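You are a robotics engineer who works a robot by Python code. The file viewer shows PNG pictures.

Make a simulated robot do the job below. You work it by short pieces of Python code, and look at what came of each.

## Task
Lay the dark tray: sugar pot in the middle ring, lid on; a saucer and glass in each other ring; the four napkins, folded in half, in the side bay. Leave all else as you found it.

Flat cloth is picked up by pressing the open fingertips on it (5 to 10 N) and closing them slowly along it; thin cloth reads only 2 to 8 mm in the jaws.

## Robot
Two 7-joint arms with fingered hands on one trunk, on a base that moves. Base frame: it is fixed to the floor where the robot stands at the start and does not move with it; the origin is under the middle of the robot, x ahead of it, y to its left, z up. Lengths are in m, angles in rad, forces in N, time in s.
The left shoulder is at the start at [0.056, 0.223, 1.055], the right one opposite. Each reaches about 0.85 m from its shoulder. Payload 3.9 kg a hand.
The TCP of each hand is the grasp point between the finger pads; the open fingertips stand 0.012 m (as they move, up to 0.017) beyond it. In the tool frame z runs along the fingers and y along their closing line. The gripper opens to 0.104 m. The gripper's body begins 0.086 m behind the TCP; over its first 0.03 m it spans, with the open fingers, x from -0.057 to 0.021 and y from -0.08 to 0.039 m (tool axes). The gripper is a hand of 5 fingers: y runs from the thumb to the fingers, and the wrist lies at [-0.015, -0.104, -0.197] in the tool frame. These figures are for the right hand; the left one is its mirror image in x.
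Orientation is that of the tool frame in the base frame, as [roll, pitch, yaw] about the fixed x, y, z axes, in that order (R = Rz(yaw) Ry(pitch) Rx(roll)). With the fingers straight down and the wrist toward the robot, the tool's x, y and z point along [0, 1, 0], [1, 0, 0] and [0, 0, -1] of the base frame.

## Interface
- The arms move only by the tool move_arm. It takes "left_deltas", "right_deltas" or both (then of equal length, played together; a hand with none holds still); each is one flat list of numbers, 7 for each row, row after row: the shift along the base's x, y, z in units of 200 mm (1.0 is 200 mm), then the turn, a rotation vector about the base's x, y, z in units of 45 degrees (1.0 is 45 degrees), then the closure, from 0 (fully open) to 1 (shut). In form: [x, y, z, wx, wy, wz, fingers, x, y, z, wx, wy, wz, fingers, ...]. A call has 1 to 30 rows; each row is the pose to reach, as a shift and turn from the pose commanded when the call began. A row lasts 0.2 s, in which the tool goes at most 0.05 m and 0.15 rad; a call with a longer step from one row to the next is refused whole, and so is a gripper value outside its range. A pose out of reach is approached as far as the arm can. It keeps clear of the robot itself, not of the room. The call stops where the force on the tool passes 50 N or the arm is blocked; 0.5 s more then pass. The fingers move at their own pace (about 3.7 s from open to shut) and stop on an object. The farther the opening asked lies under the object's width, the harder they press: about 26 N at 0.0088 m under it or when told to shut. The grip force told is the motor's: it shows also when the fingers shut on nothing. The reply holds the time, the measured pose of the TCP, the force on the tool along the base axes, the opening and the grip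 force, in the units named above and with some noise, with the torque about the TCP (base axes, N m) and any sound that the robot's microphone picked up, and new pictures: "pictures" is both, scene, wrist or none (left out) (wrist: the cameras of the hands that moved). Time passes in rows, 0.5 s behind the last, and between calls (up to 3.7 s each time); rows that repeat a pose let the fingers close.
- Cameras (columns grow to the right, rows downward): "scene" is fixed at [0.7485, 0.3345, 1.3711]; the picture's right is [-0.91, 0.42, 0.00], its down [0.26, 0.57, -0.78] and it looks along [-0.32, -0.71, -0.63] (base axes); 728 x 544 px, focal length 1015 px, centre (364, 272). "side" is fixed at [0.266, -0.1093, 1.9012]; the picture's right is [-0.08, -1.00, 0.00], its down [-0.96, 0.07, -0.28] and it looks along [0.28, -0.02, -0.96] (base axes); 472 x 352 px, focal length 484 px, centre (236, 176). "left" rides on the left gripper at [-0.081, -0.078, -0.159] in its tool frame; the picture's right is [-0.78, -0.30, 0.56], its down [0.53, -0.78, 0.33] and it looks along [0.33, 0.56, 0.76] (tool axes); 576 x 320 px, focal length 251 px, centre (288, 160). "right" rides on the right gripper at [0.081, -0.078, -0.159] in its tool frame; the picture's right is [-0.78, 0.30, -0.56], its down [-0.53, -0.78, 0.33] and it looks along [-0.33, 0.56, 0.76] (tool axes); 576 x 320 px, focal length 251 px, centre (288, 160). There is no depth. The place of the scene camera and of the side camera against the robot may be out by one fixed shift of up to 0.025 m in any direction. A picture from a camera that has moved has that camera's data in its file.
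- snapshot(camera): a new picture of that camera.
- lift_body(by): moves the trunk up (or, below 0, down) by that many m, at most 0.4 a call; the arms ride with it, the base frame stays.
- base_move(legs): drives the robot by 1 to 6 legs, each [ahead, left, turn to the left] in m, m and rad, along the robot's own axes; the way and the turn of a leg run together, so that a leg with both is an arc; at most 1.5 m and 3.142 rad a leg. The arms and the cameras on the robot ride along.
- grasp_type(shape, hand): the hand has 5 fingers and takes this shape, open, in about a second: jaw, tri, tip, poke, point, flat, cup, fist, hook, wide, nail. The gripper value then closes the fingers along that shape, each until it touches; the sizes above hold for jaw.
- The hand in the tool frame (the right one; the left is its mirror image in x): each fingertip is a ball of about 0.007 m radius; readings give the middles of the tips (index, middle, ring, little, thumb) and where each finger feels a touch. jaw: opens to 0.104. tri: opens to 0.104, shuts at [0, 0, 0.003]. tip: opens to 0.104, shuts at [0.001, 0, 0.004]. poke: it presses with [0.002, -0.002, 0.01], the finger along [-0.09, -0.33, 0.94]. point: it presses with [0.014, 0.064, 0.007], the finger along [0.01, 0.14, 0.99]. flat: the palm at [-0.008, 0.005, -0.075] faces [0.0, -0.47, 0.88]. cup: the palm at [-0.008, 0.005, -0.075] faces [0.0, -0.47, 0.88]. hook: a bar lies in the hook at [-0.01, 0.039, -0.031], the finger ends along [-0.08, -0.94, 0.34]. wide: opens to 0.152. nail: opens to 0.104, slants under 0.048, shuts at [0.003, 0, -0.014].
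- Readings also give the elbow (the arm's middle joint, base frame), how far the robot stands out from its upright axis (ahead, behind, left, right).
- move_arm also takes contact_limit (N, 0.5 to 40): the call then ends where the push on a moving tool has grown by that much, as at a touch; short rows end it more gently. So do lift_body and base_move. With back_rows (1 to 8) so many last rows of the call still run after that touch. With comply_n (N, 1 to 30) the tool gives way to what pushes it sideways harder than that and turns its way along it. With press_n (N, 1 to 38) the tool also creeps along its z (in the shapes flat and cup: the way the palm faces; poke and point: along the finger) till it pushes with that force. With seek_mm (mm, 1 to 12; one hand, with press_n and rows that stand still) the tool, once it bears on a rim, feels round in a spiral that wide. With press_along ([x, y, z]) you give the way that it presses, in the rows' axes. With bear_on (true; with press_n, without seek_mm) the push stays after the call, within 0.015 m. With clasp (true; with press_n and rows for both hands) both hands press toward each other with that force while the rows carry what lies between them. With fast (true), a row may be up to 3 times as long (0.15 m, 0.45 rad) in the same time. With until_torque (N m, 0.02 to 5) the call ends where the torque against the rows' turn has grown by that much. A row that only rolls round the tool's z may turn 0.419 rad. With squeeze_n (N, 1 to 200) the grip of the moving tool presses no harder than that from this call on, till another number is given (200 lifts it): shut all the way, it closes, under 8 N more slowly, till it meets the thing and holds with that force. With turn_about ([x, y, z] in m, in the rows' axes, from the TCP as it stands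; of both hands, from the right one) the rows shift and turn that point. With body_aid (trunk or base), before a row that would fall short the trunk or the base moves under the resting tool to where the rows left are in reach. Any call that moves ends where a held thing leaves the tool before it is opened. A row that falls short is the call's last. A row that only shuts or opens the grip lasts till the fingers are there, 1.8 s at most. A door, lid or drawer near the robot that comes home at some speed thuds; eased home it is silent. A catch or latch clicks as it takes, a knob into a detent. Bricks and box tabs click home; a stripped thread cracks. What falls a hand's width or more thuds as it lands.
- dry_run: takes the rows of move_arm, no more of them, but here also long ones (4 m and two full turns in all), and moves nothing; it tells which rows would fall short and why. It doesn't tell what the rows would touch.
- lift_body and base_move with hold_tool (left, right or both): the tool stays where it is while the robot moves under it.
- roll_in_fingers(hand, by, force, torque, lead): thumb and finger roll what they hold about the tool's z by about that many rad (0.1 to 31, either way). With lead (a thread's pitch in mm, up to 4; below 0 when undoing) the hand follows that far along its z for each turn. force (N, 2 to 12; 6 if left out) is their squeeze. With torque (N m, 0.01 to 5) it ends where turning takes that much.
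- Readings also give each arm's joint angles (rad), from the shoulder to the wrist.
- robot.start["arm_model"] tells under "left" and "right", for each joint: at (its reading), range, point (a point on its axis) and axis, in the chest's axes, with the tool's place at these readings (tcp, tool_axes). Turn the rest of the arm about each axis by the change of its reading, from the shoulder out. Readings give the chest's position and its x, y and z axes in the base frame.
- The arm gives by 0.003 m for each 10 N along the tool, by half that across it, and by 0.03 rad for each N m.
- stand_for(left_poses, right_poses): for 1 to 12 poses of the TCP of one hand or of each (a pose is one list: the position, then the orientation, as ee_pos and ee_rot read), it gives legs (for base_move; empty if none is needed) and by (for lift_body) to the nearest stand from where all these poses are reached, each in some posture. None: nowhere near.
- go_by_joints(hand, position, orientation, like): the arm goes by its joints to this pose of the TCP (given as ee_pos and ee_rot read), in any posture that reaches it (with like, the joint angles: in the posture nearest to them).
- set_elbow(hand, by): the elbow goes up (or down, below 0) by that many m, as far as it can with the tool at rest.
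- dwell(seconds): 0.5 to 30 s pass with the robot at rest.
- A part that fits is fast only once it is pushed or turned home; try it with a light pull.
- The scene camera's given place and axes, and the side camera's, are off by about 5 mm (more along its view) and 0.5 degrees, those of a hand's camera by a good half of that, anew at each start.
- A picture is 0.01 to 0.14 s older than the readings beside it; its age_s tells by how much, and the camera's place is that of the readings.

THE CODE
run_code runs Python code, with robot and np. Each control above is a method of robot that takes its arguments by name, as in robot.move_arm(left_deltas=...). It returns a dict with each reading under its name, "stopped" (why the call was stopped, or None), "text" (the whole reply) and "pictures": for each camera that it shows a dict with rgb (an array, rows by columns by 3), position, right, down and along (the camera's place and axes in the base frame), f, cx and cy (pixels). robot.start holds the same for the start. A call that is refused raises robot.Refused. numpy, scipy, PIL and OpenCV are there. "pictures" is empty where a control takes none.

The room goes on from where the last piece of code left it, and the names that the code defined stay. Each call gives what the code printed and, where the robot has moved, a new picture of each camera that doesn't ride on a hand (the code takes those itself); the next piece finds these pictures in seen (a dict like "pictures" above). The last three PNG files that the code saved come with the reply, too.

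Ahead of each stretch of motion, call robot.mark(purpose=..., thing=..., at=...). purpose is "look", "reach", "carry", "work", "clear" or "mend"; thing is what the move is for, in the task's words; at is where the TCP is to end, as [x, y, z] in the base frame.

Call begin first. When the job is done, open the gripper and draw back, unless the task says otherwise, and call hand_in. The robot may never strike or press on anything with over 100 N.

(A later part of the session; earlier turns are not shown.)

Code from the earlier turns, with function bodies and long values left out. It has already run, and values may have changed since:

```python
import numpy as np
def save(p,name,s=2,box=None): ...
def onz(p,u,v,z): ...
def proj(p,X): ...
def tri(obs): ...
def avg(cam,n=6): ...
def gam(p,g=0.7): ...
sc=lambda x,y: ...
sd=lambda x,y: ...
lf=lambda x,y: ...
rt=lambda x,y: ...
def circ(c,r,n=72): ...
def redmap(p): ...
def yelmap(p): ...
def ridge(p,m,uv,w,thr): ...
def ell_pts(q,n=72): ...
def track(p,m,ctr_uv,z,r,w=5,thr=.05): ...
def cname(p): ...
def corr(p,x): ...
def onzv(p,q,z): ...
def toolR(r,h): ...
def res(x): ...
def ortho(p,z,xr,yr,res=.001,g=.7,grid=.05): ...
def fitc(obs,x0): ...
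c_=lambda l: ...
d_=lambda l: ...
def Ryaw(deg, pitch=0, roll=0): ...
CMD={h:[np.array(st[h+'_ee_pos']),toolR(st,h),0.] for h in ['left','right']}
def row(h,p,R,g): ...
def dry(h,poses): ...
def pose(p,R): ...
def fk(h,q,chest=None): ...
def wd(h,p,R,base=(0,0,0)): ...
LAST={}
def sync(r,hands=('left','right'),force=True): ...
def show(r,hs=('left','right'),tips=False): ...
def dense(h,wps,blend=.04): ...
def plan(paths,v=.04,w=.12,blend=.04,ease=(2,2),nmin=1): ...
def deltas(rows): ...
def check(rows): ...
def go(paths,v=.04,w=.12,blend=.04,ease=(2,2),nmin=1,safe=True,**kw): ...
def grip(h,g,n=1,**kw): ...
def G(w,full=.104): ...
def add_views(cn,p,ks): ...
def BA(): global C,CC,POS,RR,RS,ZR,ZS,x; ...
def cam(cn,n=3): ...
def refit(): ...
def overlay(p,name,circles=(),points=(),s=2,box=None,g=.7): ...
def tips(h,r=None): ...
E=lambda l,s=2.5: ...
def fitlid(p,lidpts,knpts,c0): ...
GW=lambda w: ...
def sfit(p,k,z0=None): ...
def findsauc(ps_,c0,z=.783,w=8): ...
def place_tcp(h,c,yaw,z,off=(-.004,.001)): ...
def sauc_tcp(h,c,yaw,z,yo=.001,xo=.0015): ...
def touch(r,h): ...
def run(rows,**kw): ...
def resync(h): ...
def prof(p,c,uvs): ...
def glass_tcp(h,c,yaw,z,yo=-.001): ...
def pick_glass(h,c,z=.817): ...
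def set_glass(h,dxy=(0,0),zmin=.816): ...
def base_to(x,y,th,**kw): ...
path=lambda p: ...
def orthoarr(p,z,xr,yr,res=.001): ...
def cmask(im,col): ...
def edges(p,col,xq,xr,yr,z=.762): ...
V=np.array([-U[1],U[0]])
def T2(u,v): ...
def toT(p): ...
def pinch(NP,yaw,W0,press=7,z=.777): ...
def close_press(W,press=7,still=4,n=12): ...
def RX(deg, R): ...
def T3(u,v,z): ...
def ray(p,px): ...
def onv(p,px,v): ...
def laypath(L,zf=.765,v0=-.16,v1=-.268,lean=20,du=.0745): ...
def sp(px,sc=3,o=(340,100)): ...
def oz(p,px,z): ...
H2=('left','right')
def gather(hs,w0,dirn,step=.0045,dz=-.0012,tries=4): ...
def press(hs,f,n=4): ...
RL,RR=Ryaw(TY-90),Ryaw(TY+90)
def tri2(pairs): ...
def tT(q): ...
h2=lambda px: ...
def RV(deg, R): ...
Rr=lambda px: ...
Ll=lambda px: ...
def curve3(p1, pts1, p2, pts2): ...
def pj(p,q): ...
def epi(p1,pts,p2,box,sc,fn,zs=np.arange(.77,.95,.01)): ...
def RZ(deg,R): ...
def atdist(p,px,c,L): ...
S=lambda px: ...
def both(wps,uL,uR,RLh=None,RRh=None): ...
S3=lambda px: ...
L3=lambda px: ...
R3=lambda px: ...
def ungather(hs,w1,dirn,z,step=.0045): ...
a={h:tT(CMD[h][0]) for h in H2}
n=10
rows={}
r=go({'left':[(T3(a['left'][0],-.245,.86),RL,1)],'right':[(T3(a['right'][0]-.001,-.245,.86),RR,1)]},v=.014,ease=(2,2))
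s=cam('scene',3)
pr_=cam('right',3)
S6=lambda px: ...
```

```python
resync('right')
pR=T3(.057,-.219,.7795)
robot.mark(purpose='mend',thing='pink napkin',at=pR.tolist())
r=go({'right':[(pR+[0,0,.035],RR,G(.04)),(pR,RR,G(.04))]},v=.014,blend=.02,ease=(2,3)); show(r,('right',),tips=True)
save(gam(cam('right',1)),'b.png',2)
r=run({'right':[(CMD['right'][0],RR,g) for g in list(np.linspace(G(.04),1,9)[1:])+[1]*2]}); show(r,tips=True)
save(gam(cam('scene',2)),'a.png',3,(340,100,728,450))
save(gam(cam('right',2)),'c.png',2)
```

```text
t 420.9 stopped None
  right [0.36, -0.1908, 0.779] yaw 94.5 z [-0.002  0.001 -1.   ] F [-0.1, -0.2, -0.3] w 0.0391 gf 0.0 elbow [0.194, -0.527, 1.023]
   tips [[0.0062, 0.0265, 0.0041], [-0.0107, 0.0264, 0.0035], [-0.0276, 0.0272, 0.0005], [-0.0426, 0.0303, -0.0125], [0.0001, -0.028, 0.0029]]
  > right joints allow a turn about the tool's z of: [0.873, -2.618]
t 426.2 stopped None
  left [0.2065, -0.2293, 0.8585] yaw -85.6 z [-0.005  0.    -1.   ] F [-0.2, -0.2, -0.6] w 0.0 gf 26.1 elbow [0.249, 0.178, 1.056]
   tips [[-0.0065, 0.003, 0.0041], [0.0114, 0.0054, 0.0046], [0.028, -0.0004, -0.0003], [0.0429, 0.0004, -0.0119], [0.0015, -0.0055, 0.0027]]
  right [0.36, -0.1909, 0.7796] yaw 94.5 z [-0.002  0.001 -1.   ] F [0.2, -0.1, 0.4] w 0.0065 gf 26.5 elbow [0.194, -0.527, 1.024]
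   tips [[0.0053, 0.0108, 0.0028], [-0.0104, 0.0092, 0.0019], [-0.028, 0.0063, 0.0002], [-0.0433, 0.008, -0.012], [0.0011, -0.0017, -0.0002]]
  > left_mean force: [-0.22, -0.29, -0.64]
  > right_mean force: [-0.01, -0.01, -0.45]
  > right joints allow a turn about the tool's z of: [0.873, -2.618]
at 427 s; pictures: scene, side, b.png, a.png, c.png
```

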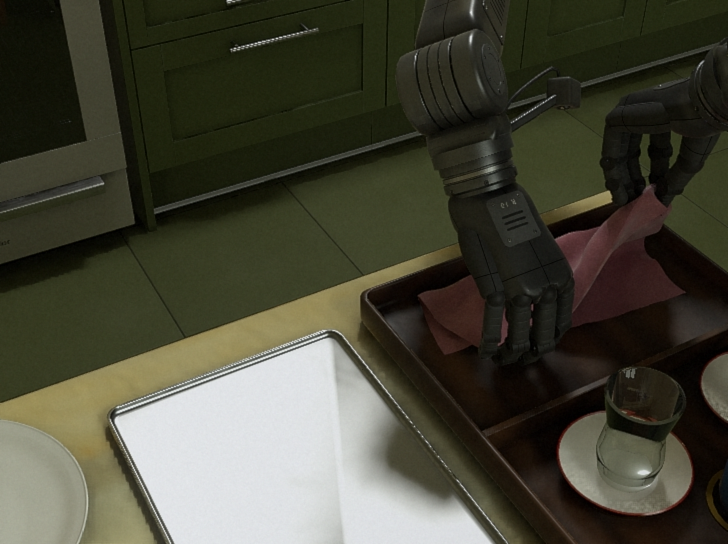

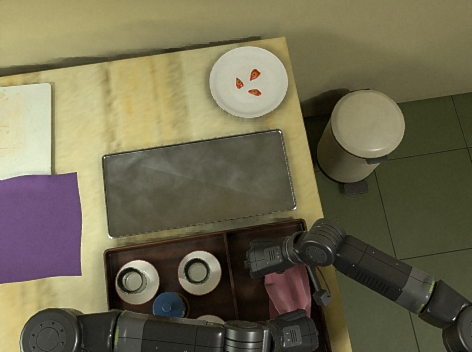

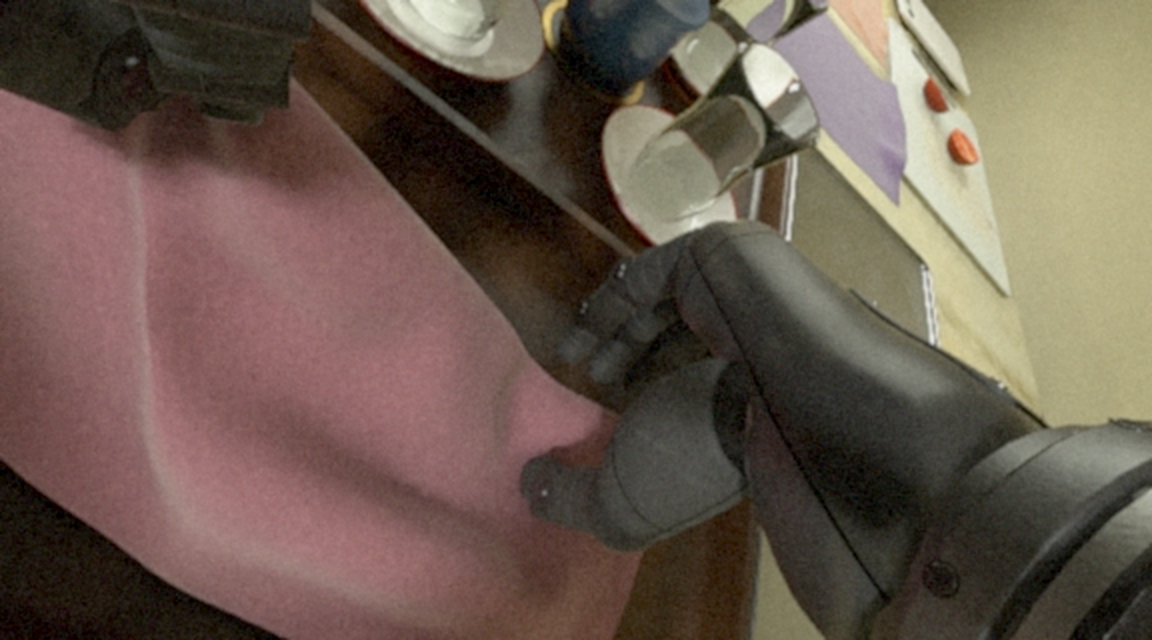

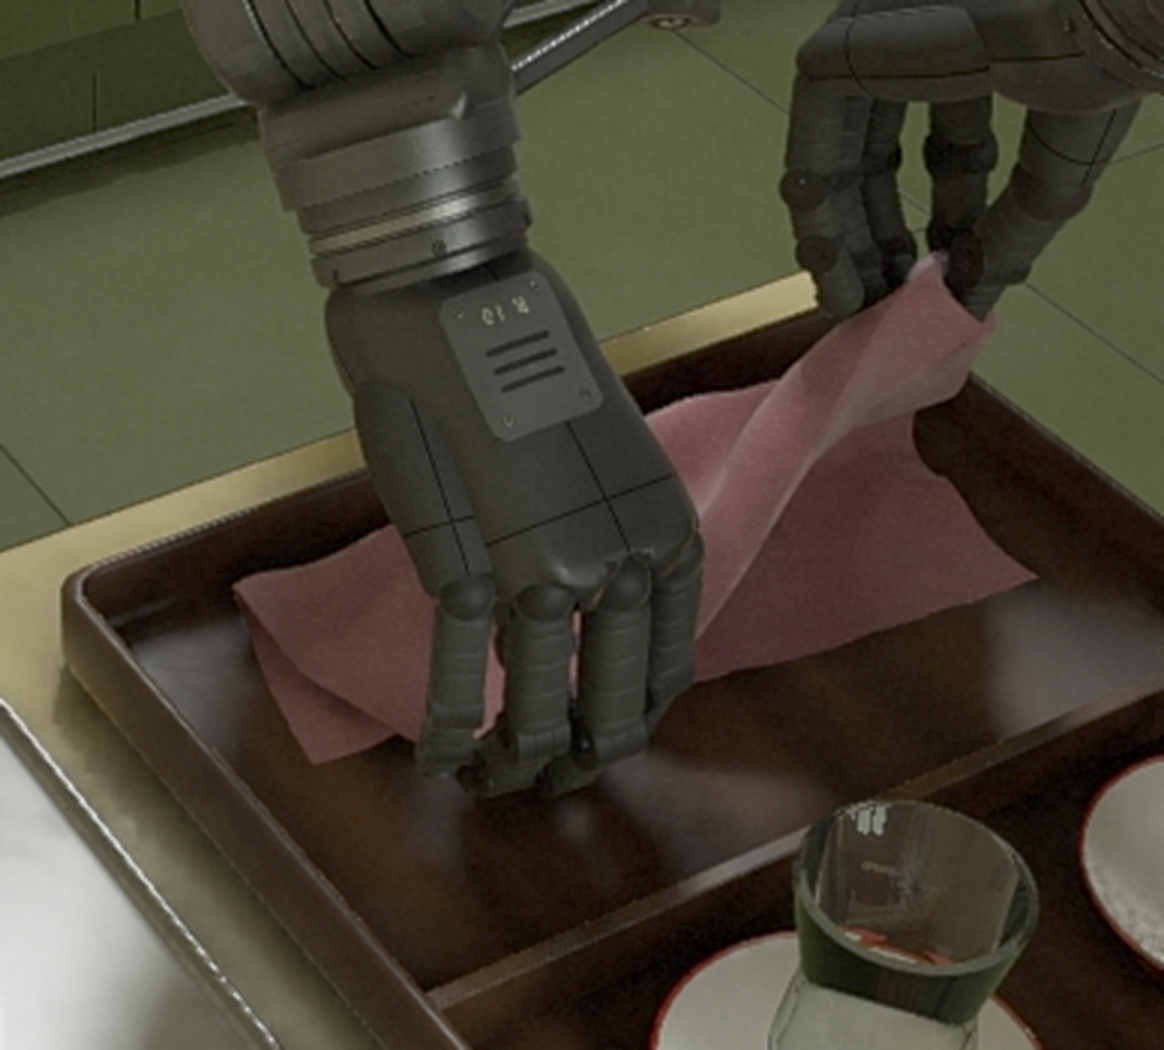

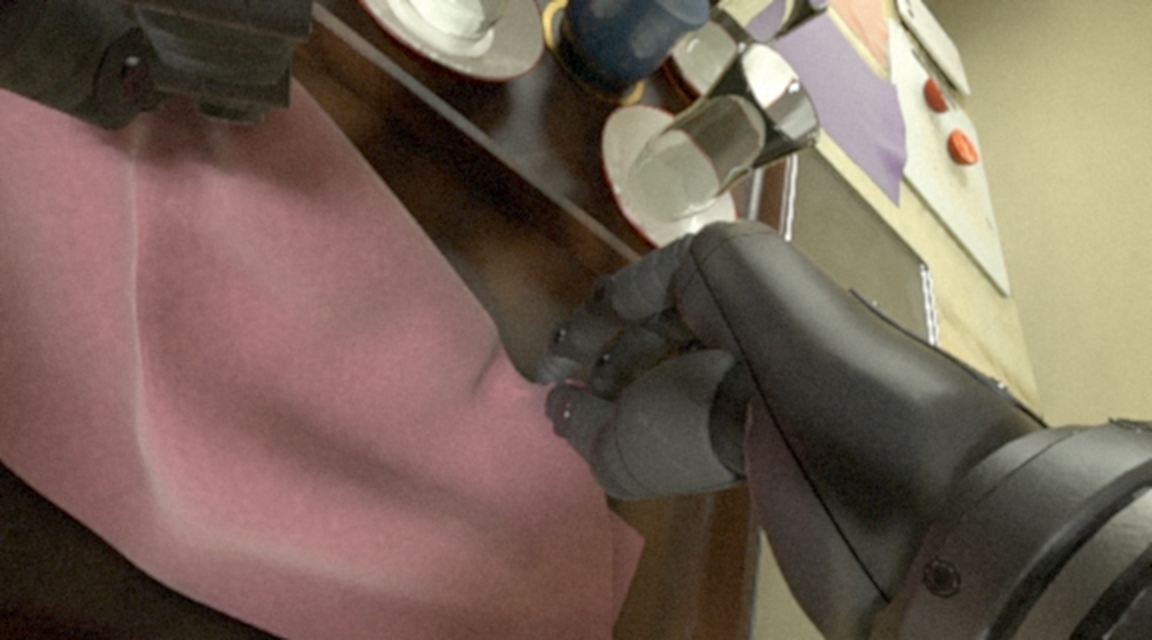

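```python
resync('left'); resync('right')
robot.mark(purpose='mend',thing='pink napkin',at=T3(.08,-.27,1.0).tolist())
r=go({'left':[(T3(-.0986,-.248,.88),RL,1),(T3(-.0986,-.265,1.0),RL,1)],'right':[(T3(.072,-.232,.83),RR,1),(T3(.079,-.248,.89),RR,1),(T3(.08,-.265,1.0),RR,1)]},v=.018,blend=.03,ease=(3,3)); show(r,tips=True)
save(gam(cam('scene',1)),'a.png',2.5,(330,0,728,430))
save(gam(cam('left',1)),'b.png',2)
save(gam(cam('right',1)),'c.png',2)
```

```text
t 430.3 stopped None
  left [0.2079, -0.2492, 1.0002] yaw -85.1 z [ 0.003  0.006 -1.   ] F [0.1, -0.5, -0.6] w 0.0 gf 25.9 elbow [0.241, 0.151, 1.134]
   tips [[-0.0065, 0.003, 0.0041], [0.0114, 0.0054, 0.0046], [0.028, -0.0004, -0.0003], [0.0429, 0.0004, -0.0119], [0.0015, -0.0055, 0.0027]]
  right [0.3859, -0.2353, 1.0003] yaw 94.5 z [-0.002  0.003 -1.   ] F [-0.4, 0.1, -0.8] w 0.0034 gf 25.7 elbow [0.19, -0.527, 1.107]
   tips [[0.0111, 0.0099, 0.0038], [-0.0106, 0.006, 0.0018], [-0.0273, 0.0047, 0.0001], [-0.0435, 0.0059, -0.012], [0.0037, 0.0018, -0.0009]]
  > left joints allow a turn about the tool's z of: [1.571, -1.396]
  > right joints allow a turn about the tool's z of: [4.014, -1.92]
at 434 s; pictures: scene, side, a.png, b.png, c.png
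```

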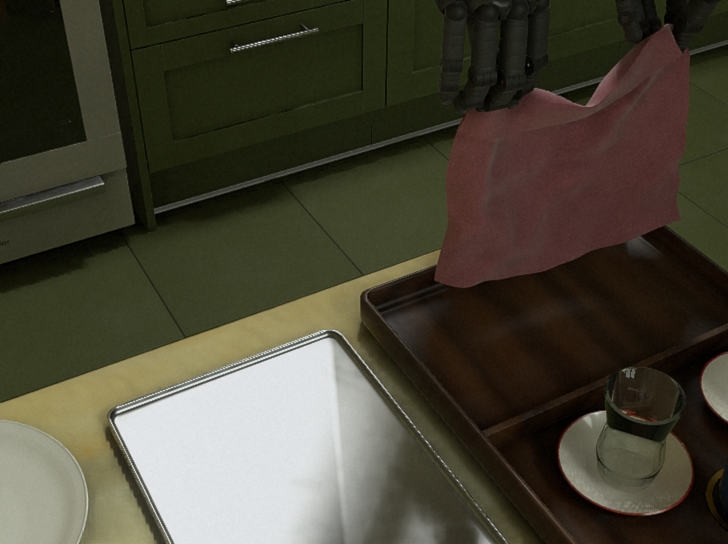

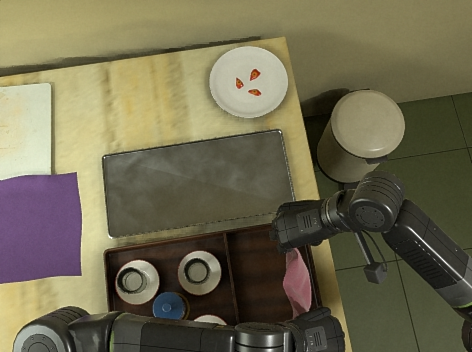

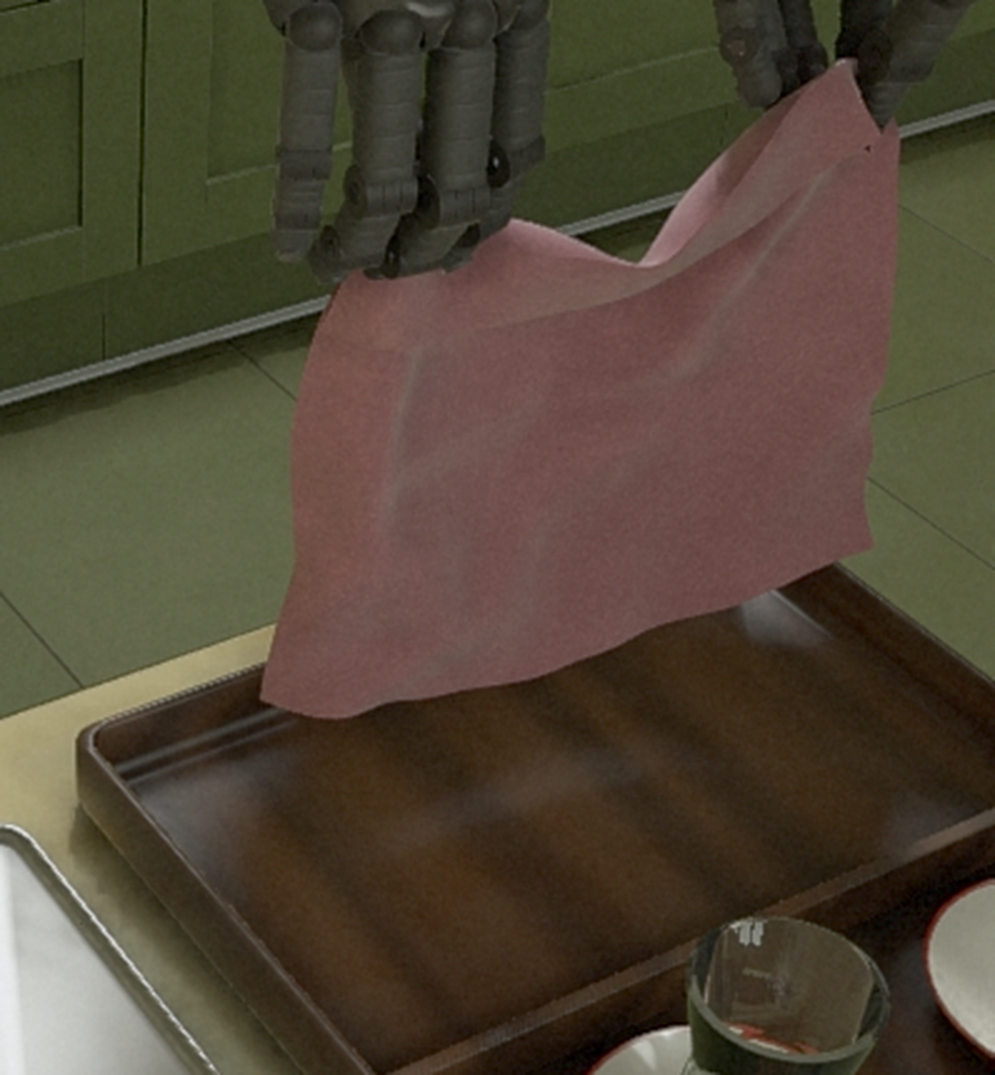

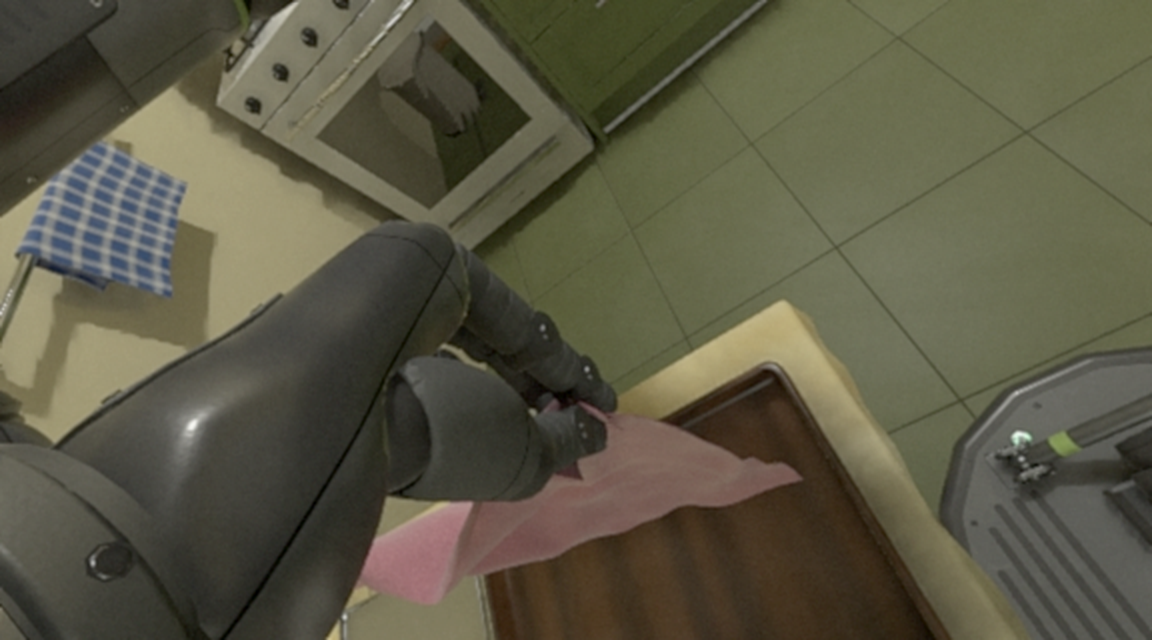

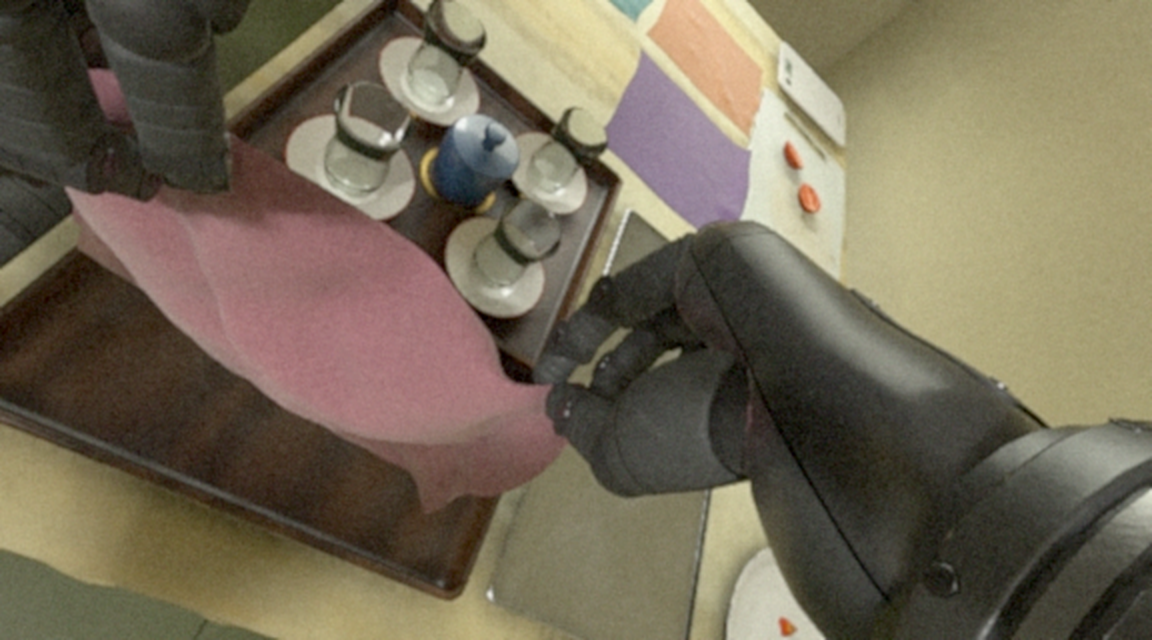

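```python
s=cam('scene',1); pl_=cam('left',1); pr_=cam('right',1)
S=lambda px:sp(px,2.5,(330,0))
for n,prs in (('C',[(s,S((262,698))),(pr_,h2((425,513)))]),('D',[(s,S((874,547))),(pl_,h2((803,479)))])):
    q,e=tri2(prs); print(n,tT(q),e)
for px in ((340,717),(500,683),(650,630),(780,585),(420,340),(640,298),(760,225),(640,265),(900,125),(335,290)): print(px,onv(s,S(px),-.265))
save(gam(s),'a.png',2.5,(330,0,728,430))
```

```text
C [ 0.0987 -0.2908  0.8105] [0.0011 0.0011]
D [-0.1328 -0.2426  0.8248] [0.0016 0.0016]
(340, 717) [ 0.0852 -0.265   0.8156]
(500, 683) [ 0.017  -0.265   0.8041]
(650, 630) [-0.05  -0.265  0.803]
(780, 585) [-0.1114 -0.265   0.8015]
(420, 340) [ 0.0672 -0.265   0.9587]
(640, 298) [-0.0195 -0.265   0.9493]
(760, 225) [-0.0662 -0.265   0.9635]
(640, 265) [-0.0172 -0.265   0.9619]
(900, 125) [-0.1204 -0.265   0.9861]
(335, 290) [ 0.1004 -0.265   0.9854]
at 439 s; pictures: a.png
```

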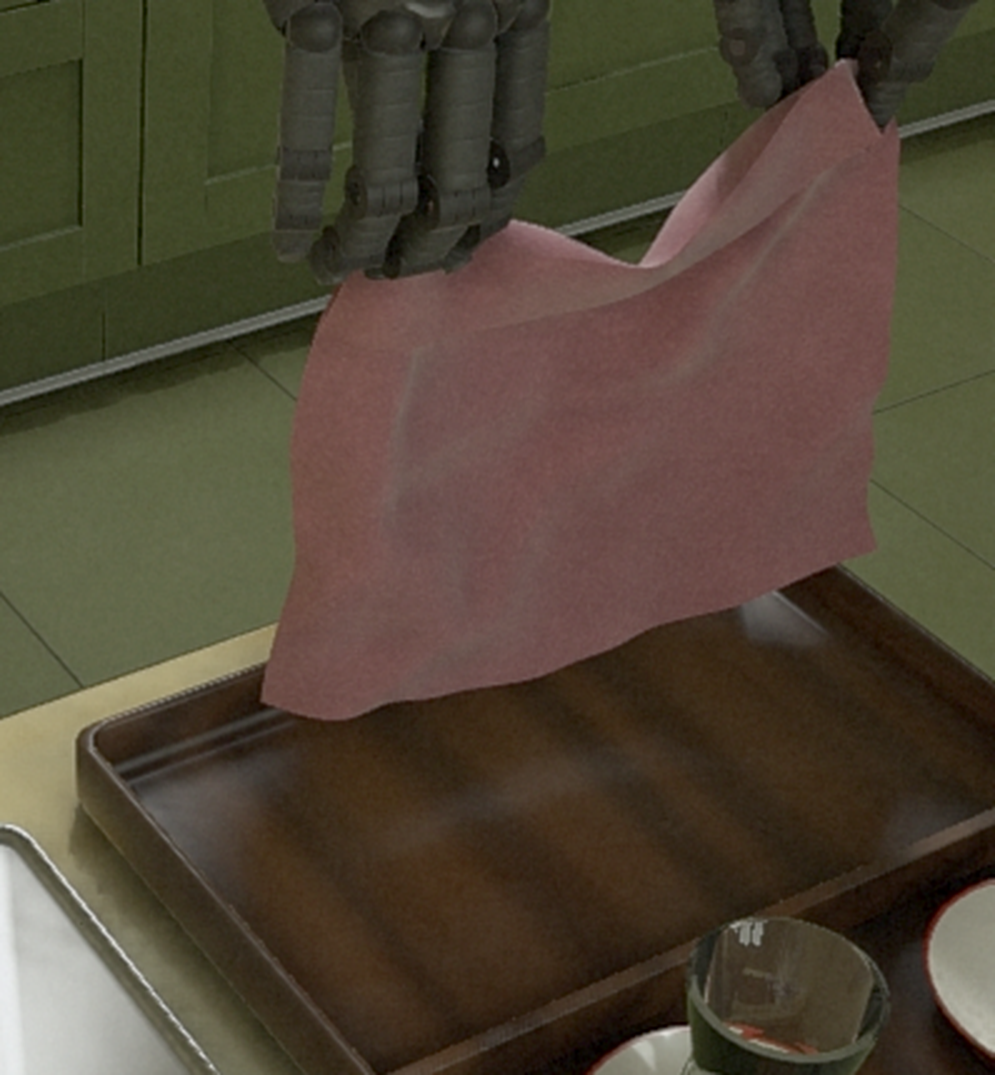

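```python
uL,uR=-.097,.099
robot.mark(purpose='work',thing='pink napkin',at=T3(uR,-.176,.853).tolist())
P=both([(-.296,.98,0),(-.300,.955,0),(-.27,.937,0),(-.22,.892,0),(-.176,.853,0)],uL,uR)
P['left']=[(p-[0,0,.005],R,g) for p,R,g in P['left']]
r=go(P,v=.013,blend=.015,ease=(2,3)); show(r)
s=cam('scene',2)
save(gam(s),'a.png',3,(340,100,728,450))
save(gam(cam('left',1)),'b.png',2)
save(gam(cam('right',1)),'c.png',2)
```

```text
t 444.5 stopped None
  left [0.2022, -0.1605, 0.8478] yaw -85.1 z [ 0.005  0.006 -1.   ] F [-0.2, -0.3, -0.4] w 0.0 gf 26.1 elbow [0.234, 0.245, 1.077]
  right [0.3976, -0.1449, 0.8527] yaw 94.5 z [ 0.003 -0.001 -1.   ] F [0.2, 0.1, -0.7] w 0.0034 gf 25.6 elbow [0.23, -0.485, 1.054]
  > left joints allow a turn about the tool's z of: [3.316, -2.443]
  > right joints allow a turn about the tool's z of: [3.491, -2.269]
at 445 s; pictures: scene, side, a.png, b.png, c.png
```

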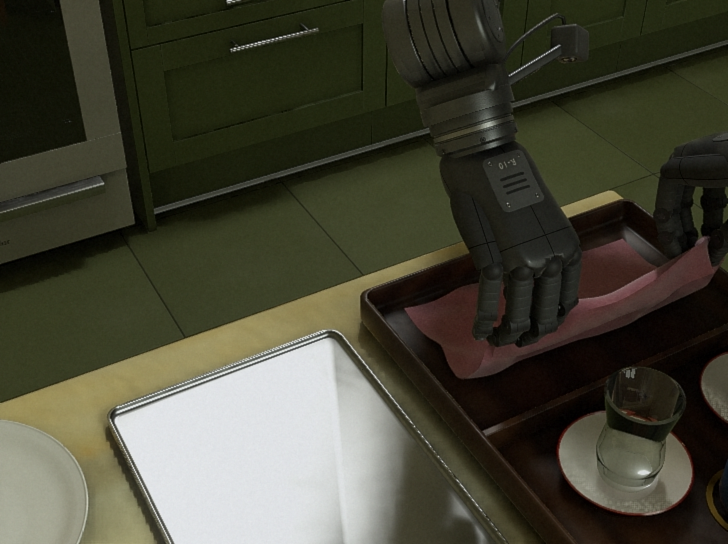

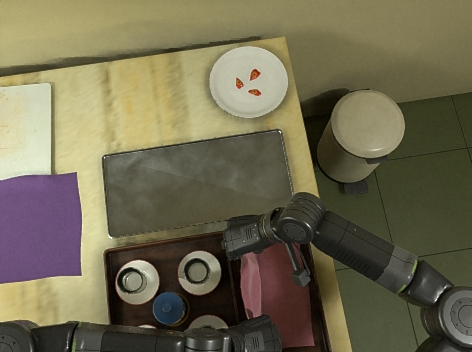

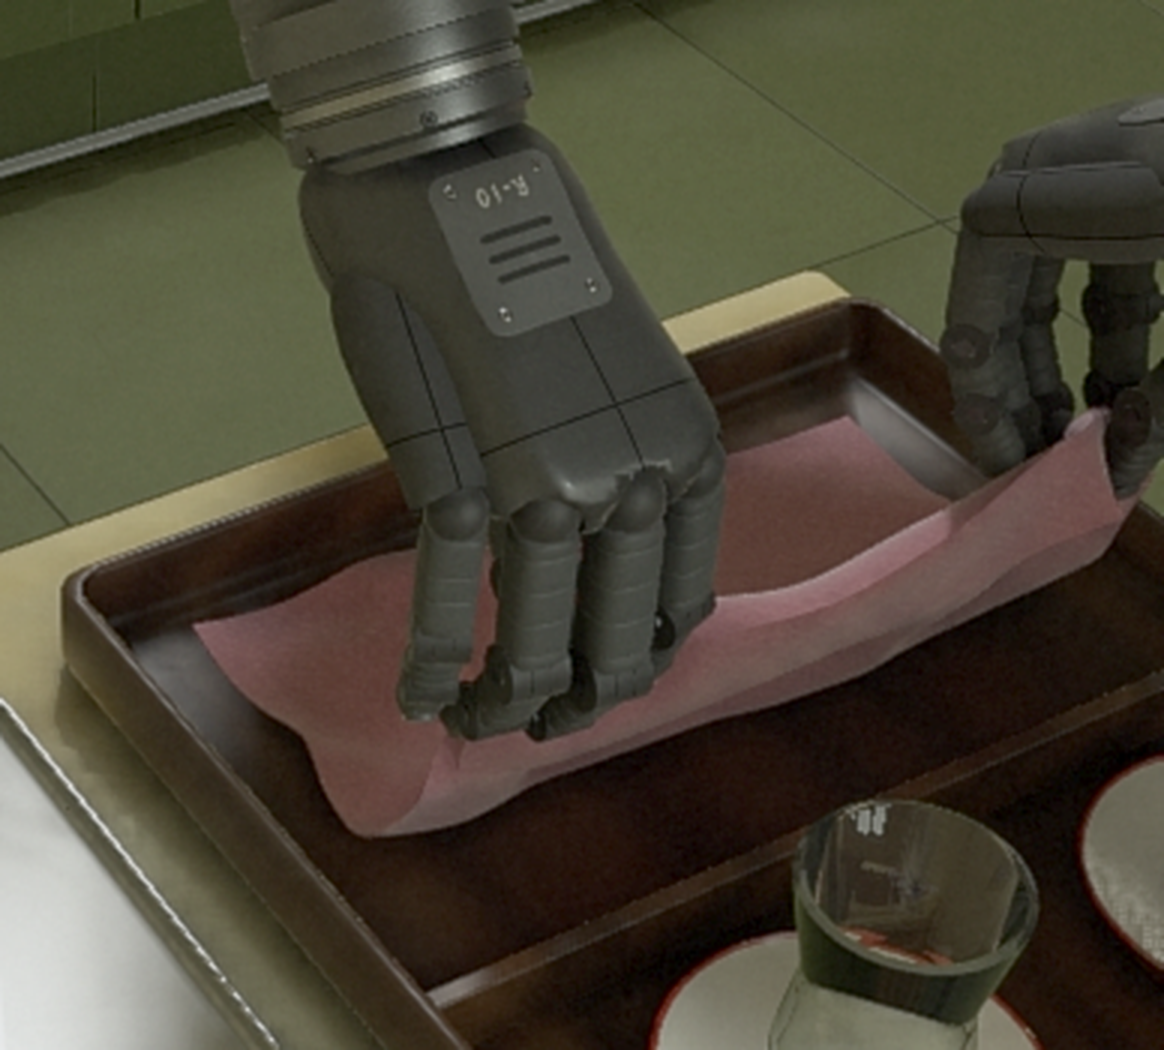

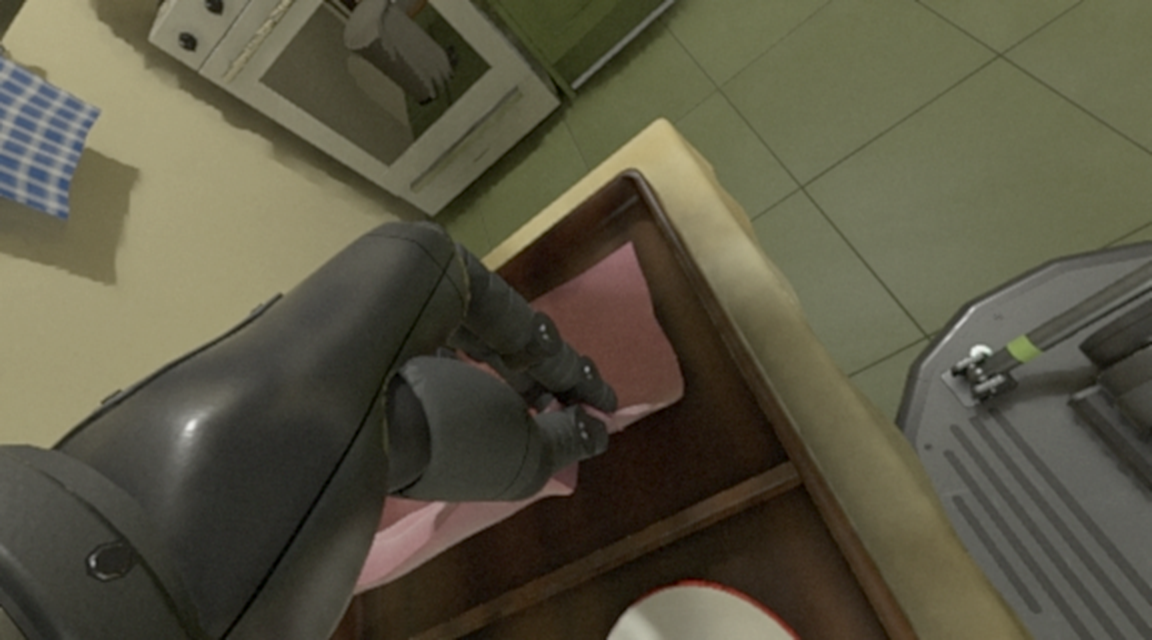

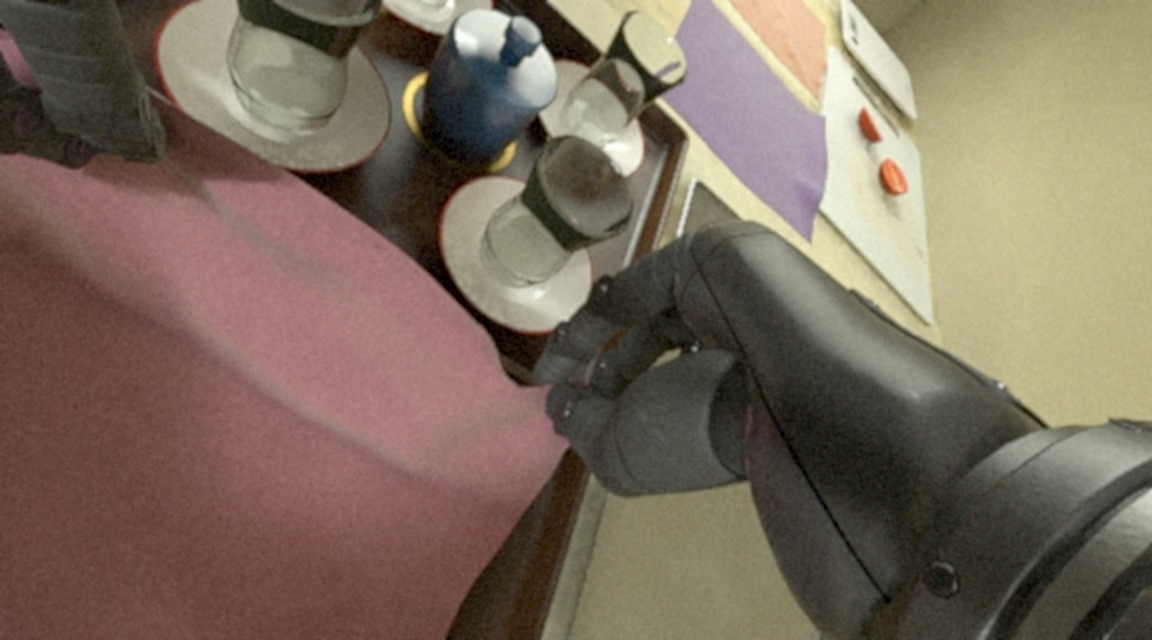

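```python
C_=tT(oz(s,S3((192,626)),.766)); D_=tT(oz(s,S3((849,417)),.766)); print(C_,D_,tT(oz(s,S3((370,560)),.768)),tT(oz(s,S3((725,453)),.766)))
uc=(C_[0]+D_[0])/2; uL,uR=uc-.101,uc+.100
P={'left':[(T3(uL,-.186,.828),RX(7,RL),1),(T3(uL,-.208,.806),RX(16,RL),1),(T3(uL,D_[1]+.068,.795),RX(22,RL),1)],
   'right':[(T3(uR,-.188,.83),RX(7,RR),1),(T3(uR,-.212,.808),RX(16,RR),1),(T3(uR,C_[1]+.062,.796),RX(22,RR),1)]}
robot.mark(purpose='work',thing='pink napkin',at=P['right'][-1][0].tolist())
r=go(P,v=.011,w=.07,blend=.015,ease=(2,3)); show(r)
save(gam(cam('scene',2)),'a.png',3,(340,100,728,450))
save(gam(cam('left',1)),'b.png',2)
save(gam(cam('right',1)),'c.png',2)
```

```text
[ 0.1153 -0.3146  0.766 ] [-0.1268 -0.3015  0.766 ] [ 0.0527 -0.3131  0.768 ] [-0.079  -0.3056  0.766 ]
t 447.4 stopped None
  left [0.1973, -0.2182, 0.7954] yaw -85.1 z [-0.027  0.373 -0.927] F [-0.2, -0.2, -0.3] w 0.0 gf 25.7 elbow [0.249, 0.107, 1.046]
  right [0.3992, -0.2217, 0.7957] yaw 94.5 z [-0.032  0.372 -0.928] F [-0.2, 0.4, -0.4] w 0.0034 gf 25.7 elbow [0.169, -0.543, 0.986]
  > left joints allow a turn about the tool's z of: [1.222, -1.222]
  > right joints allow a turn about the tool's z of: [0.698, -2.094]
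at 447 s; pictures: scene, side, a.png, b.png, c.png
```

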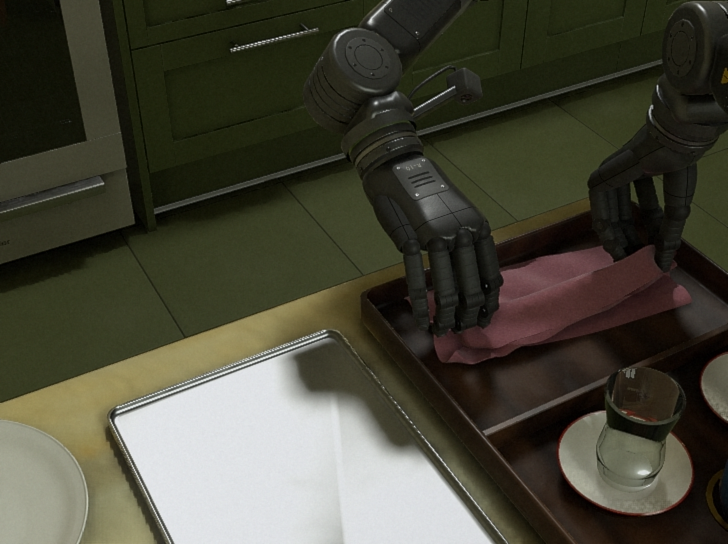

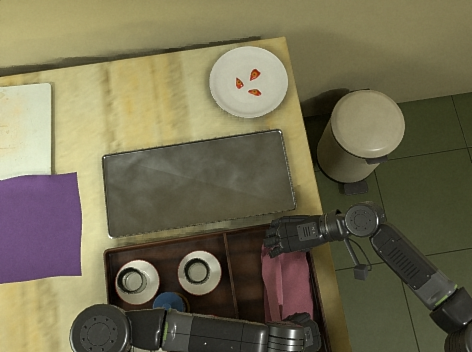

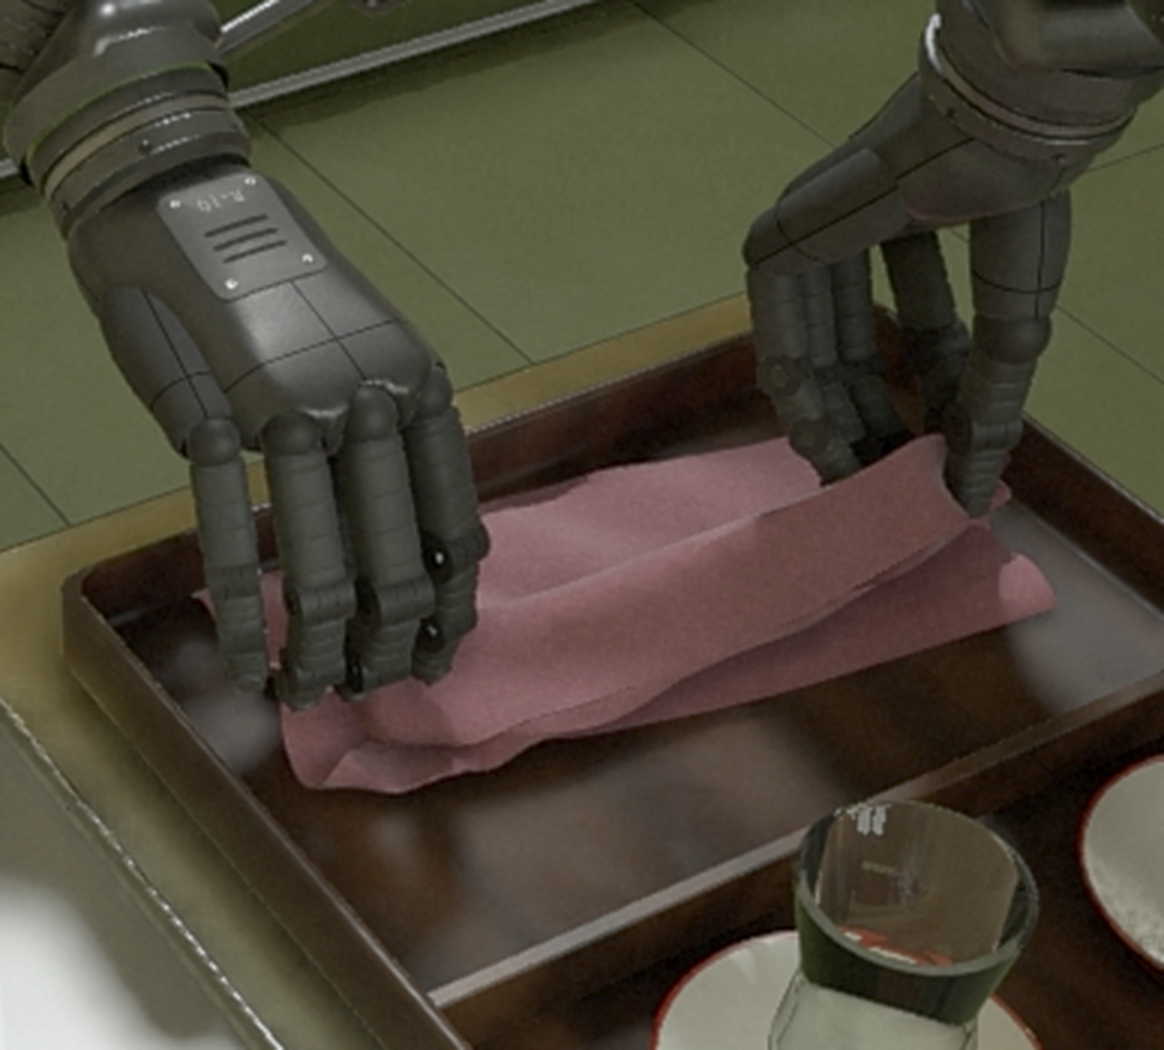

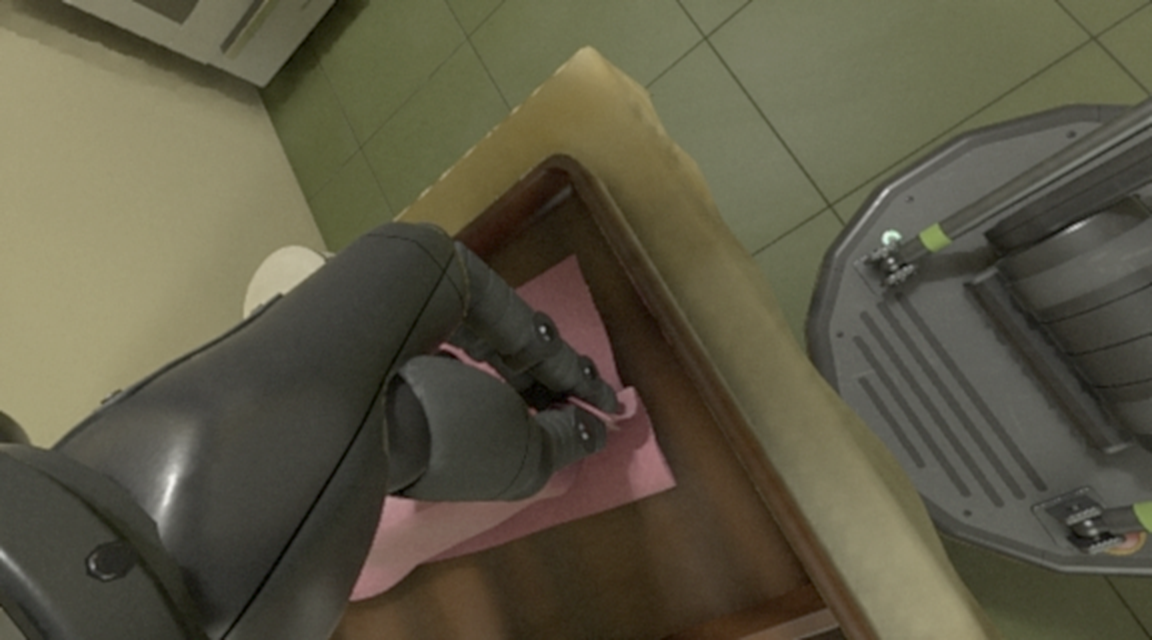

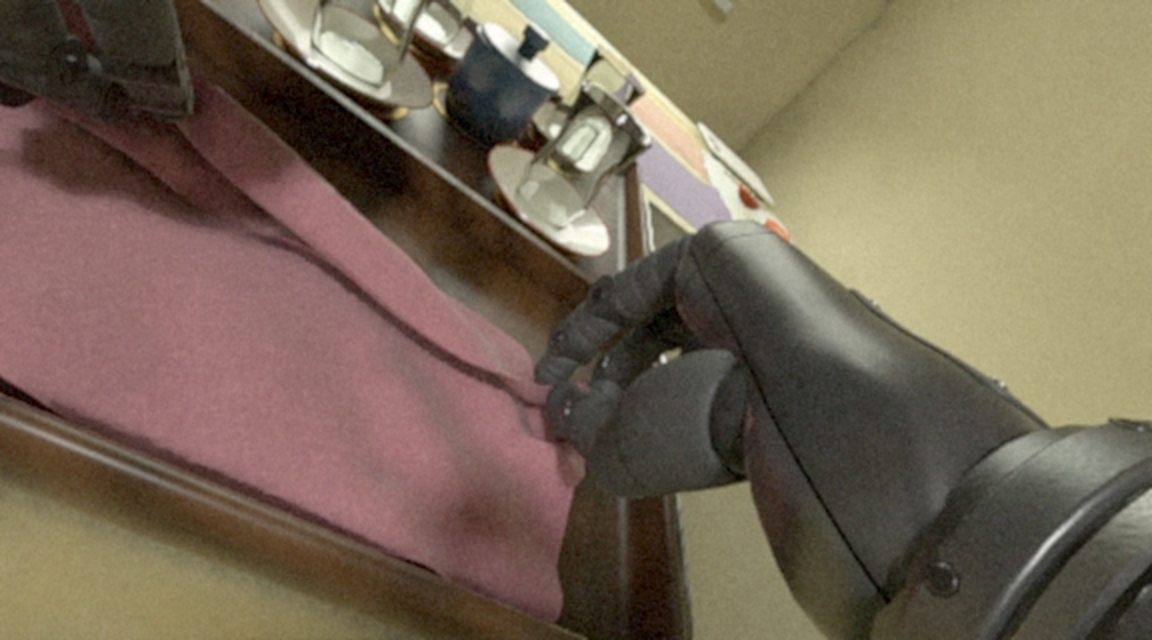

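```python
uL,uR=uc-.103,uc+.1025
P=both([(-.19,.832,12),(-.158,.856,8),(-.16,.835,8),(-.168,.822,10)],uL,uR)
P['left']=[(p-[0,0,.003]-np.r_[V,0]*.004,R,g) for p,R,g in P['left']]
robot.mark(purpose='mend',thing='pink napkin',at=P['right'][-1][0].tolist())
r=go(P,v=.011,w=.07,blend=.008,ease=(2,2)); show(r)
s=cam('scene',2)
save(gam(s),'a.png',3,(340,100,728,450))
save(gam(cam('left',1)),'b.png',2)
save(gam(cam('right',1)),'c.png',2)
```

```text
t 450.8 stopped None
  left [0.1909, -0.1571, 0.8191] yaw -85.2 z [-0.015  0.176 -0.984] F [0.0, -0.4, -0.6] w 0.0 gf 26.1 elbow [0.241, 0.212, 1.017]
  right [0.395, -0.1375, 0.8222] yaw 94.6 z [-0.014  0.168 -0.986] F [-0.1, 0.3, -0.4] w 0.0034 gf 25.8 elbow [0.218, -0.498, 1.02]
  > left joints allow a turn about the tool's z of: [2.443, -2.094]
  > right joints allow a turn about the tool's z of: [3.316, -2.443]
at 451 s; pictures: scene, side, a.png, b.png, c.png
```

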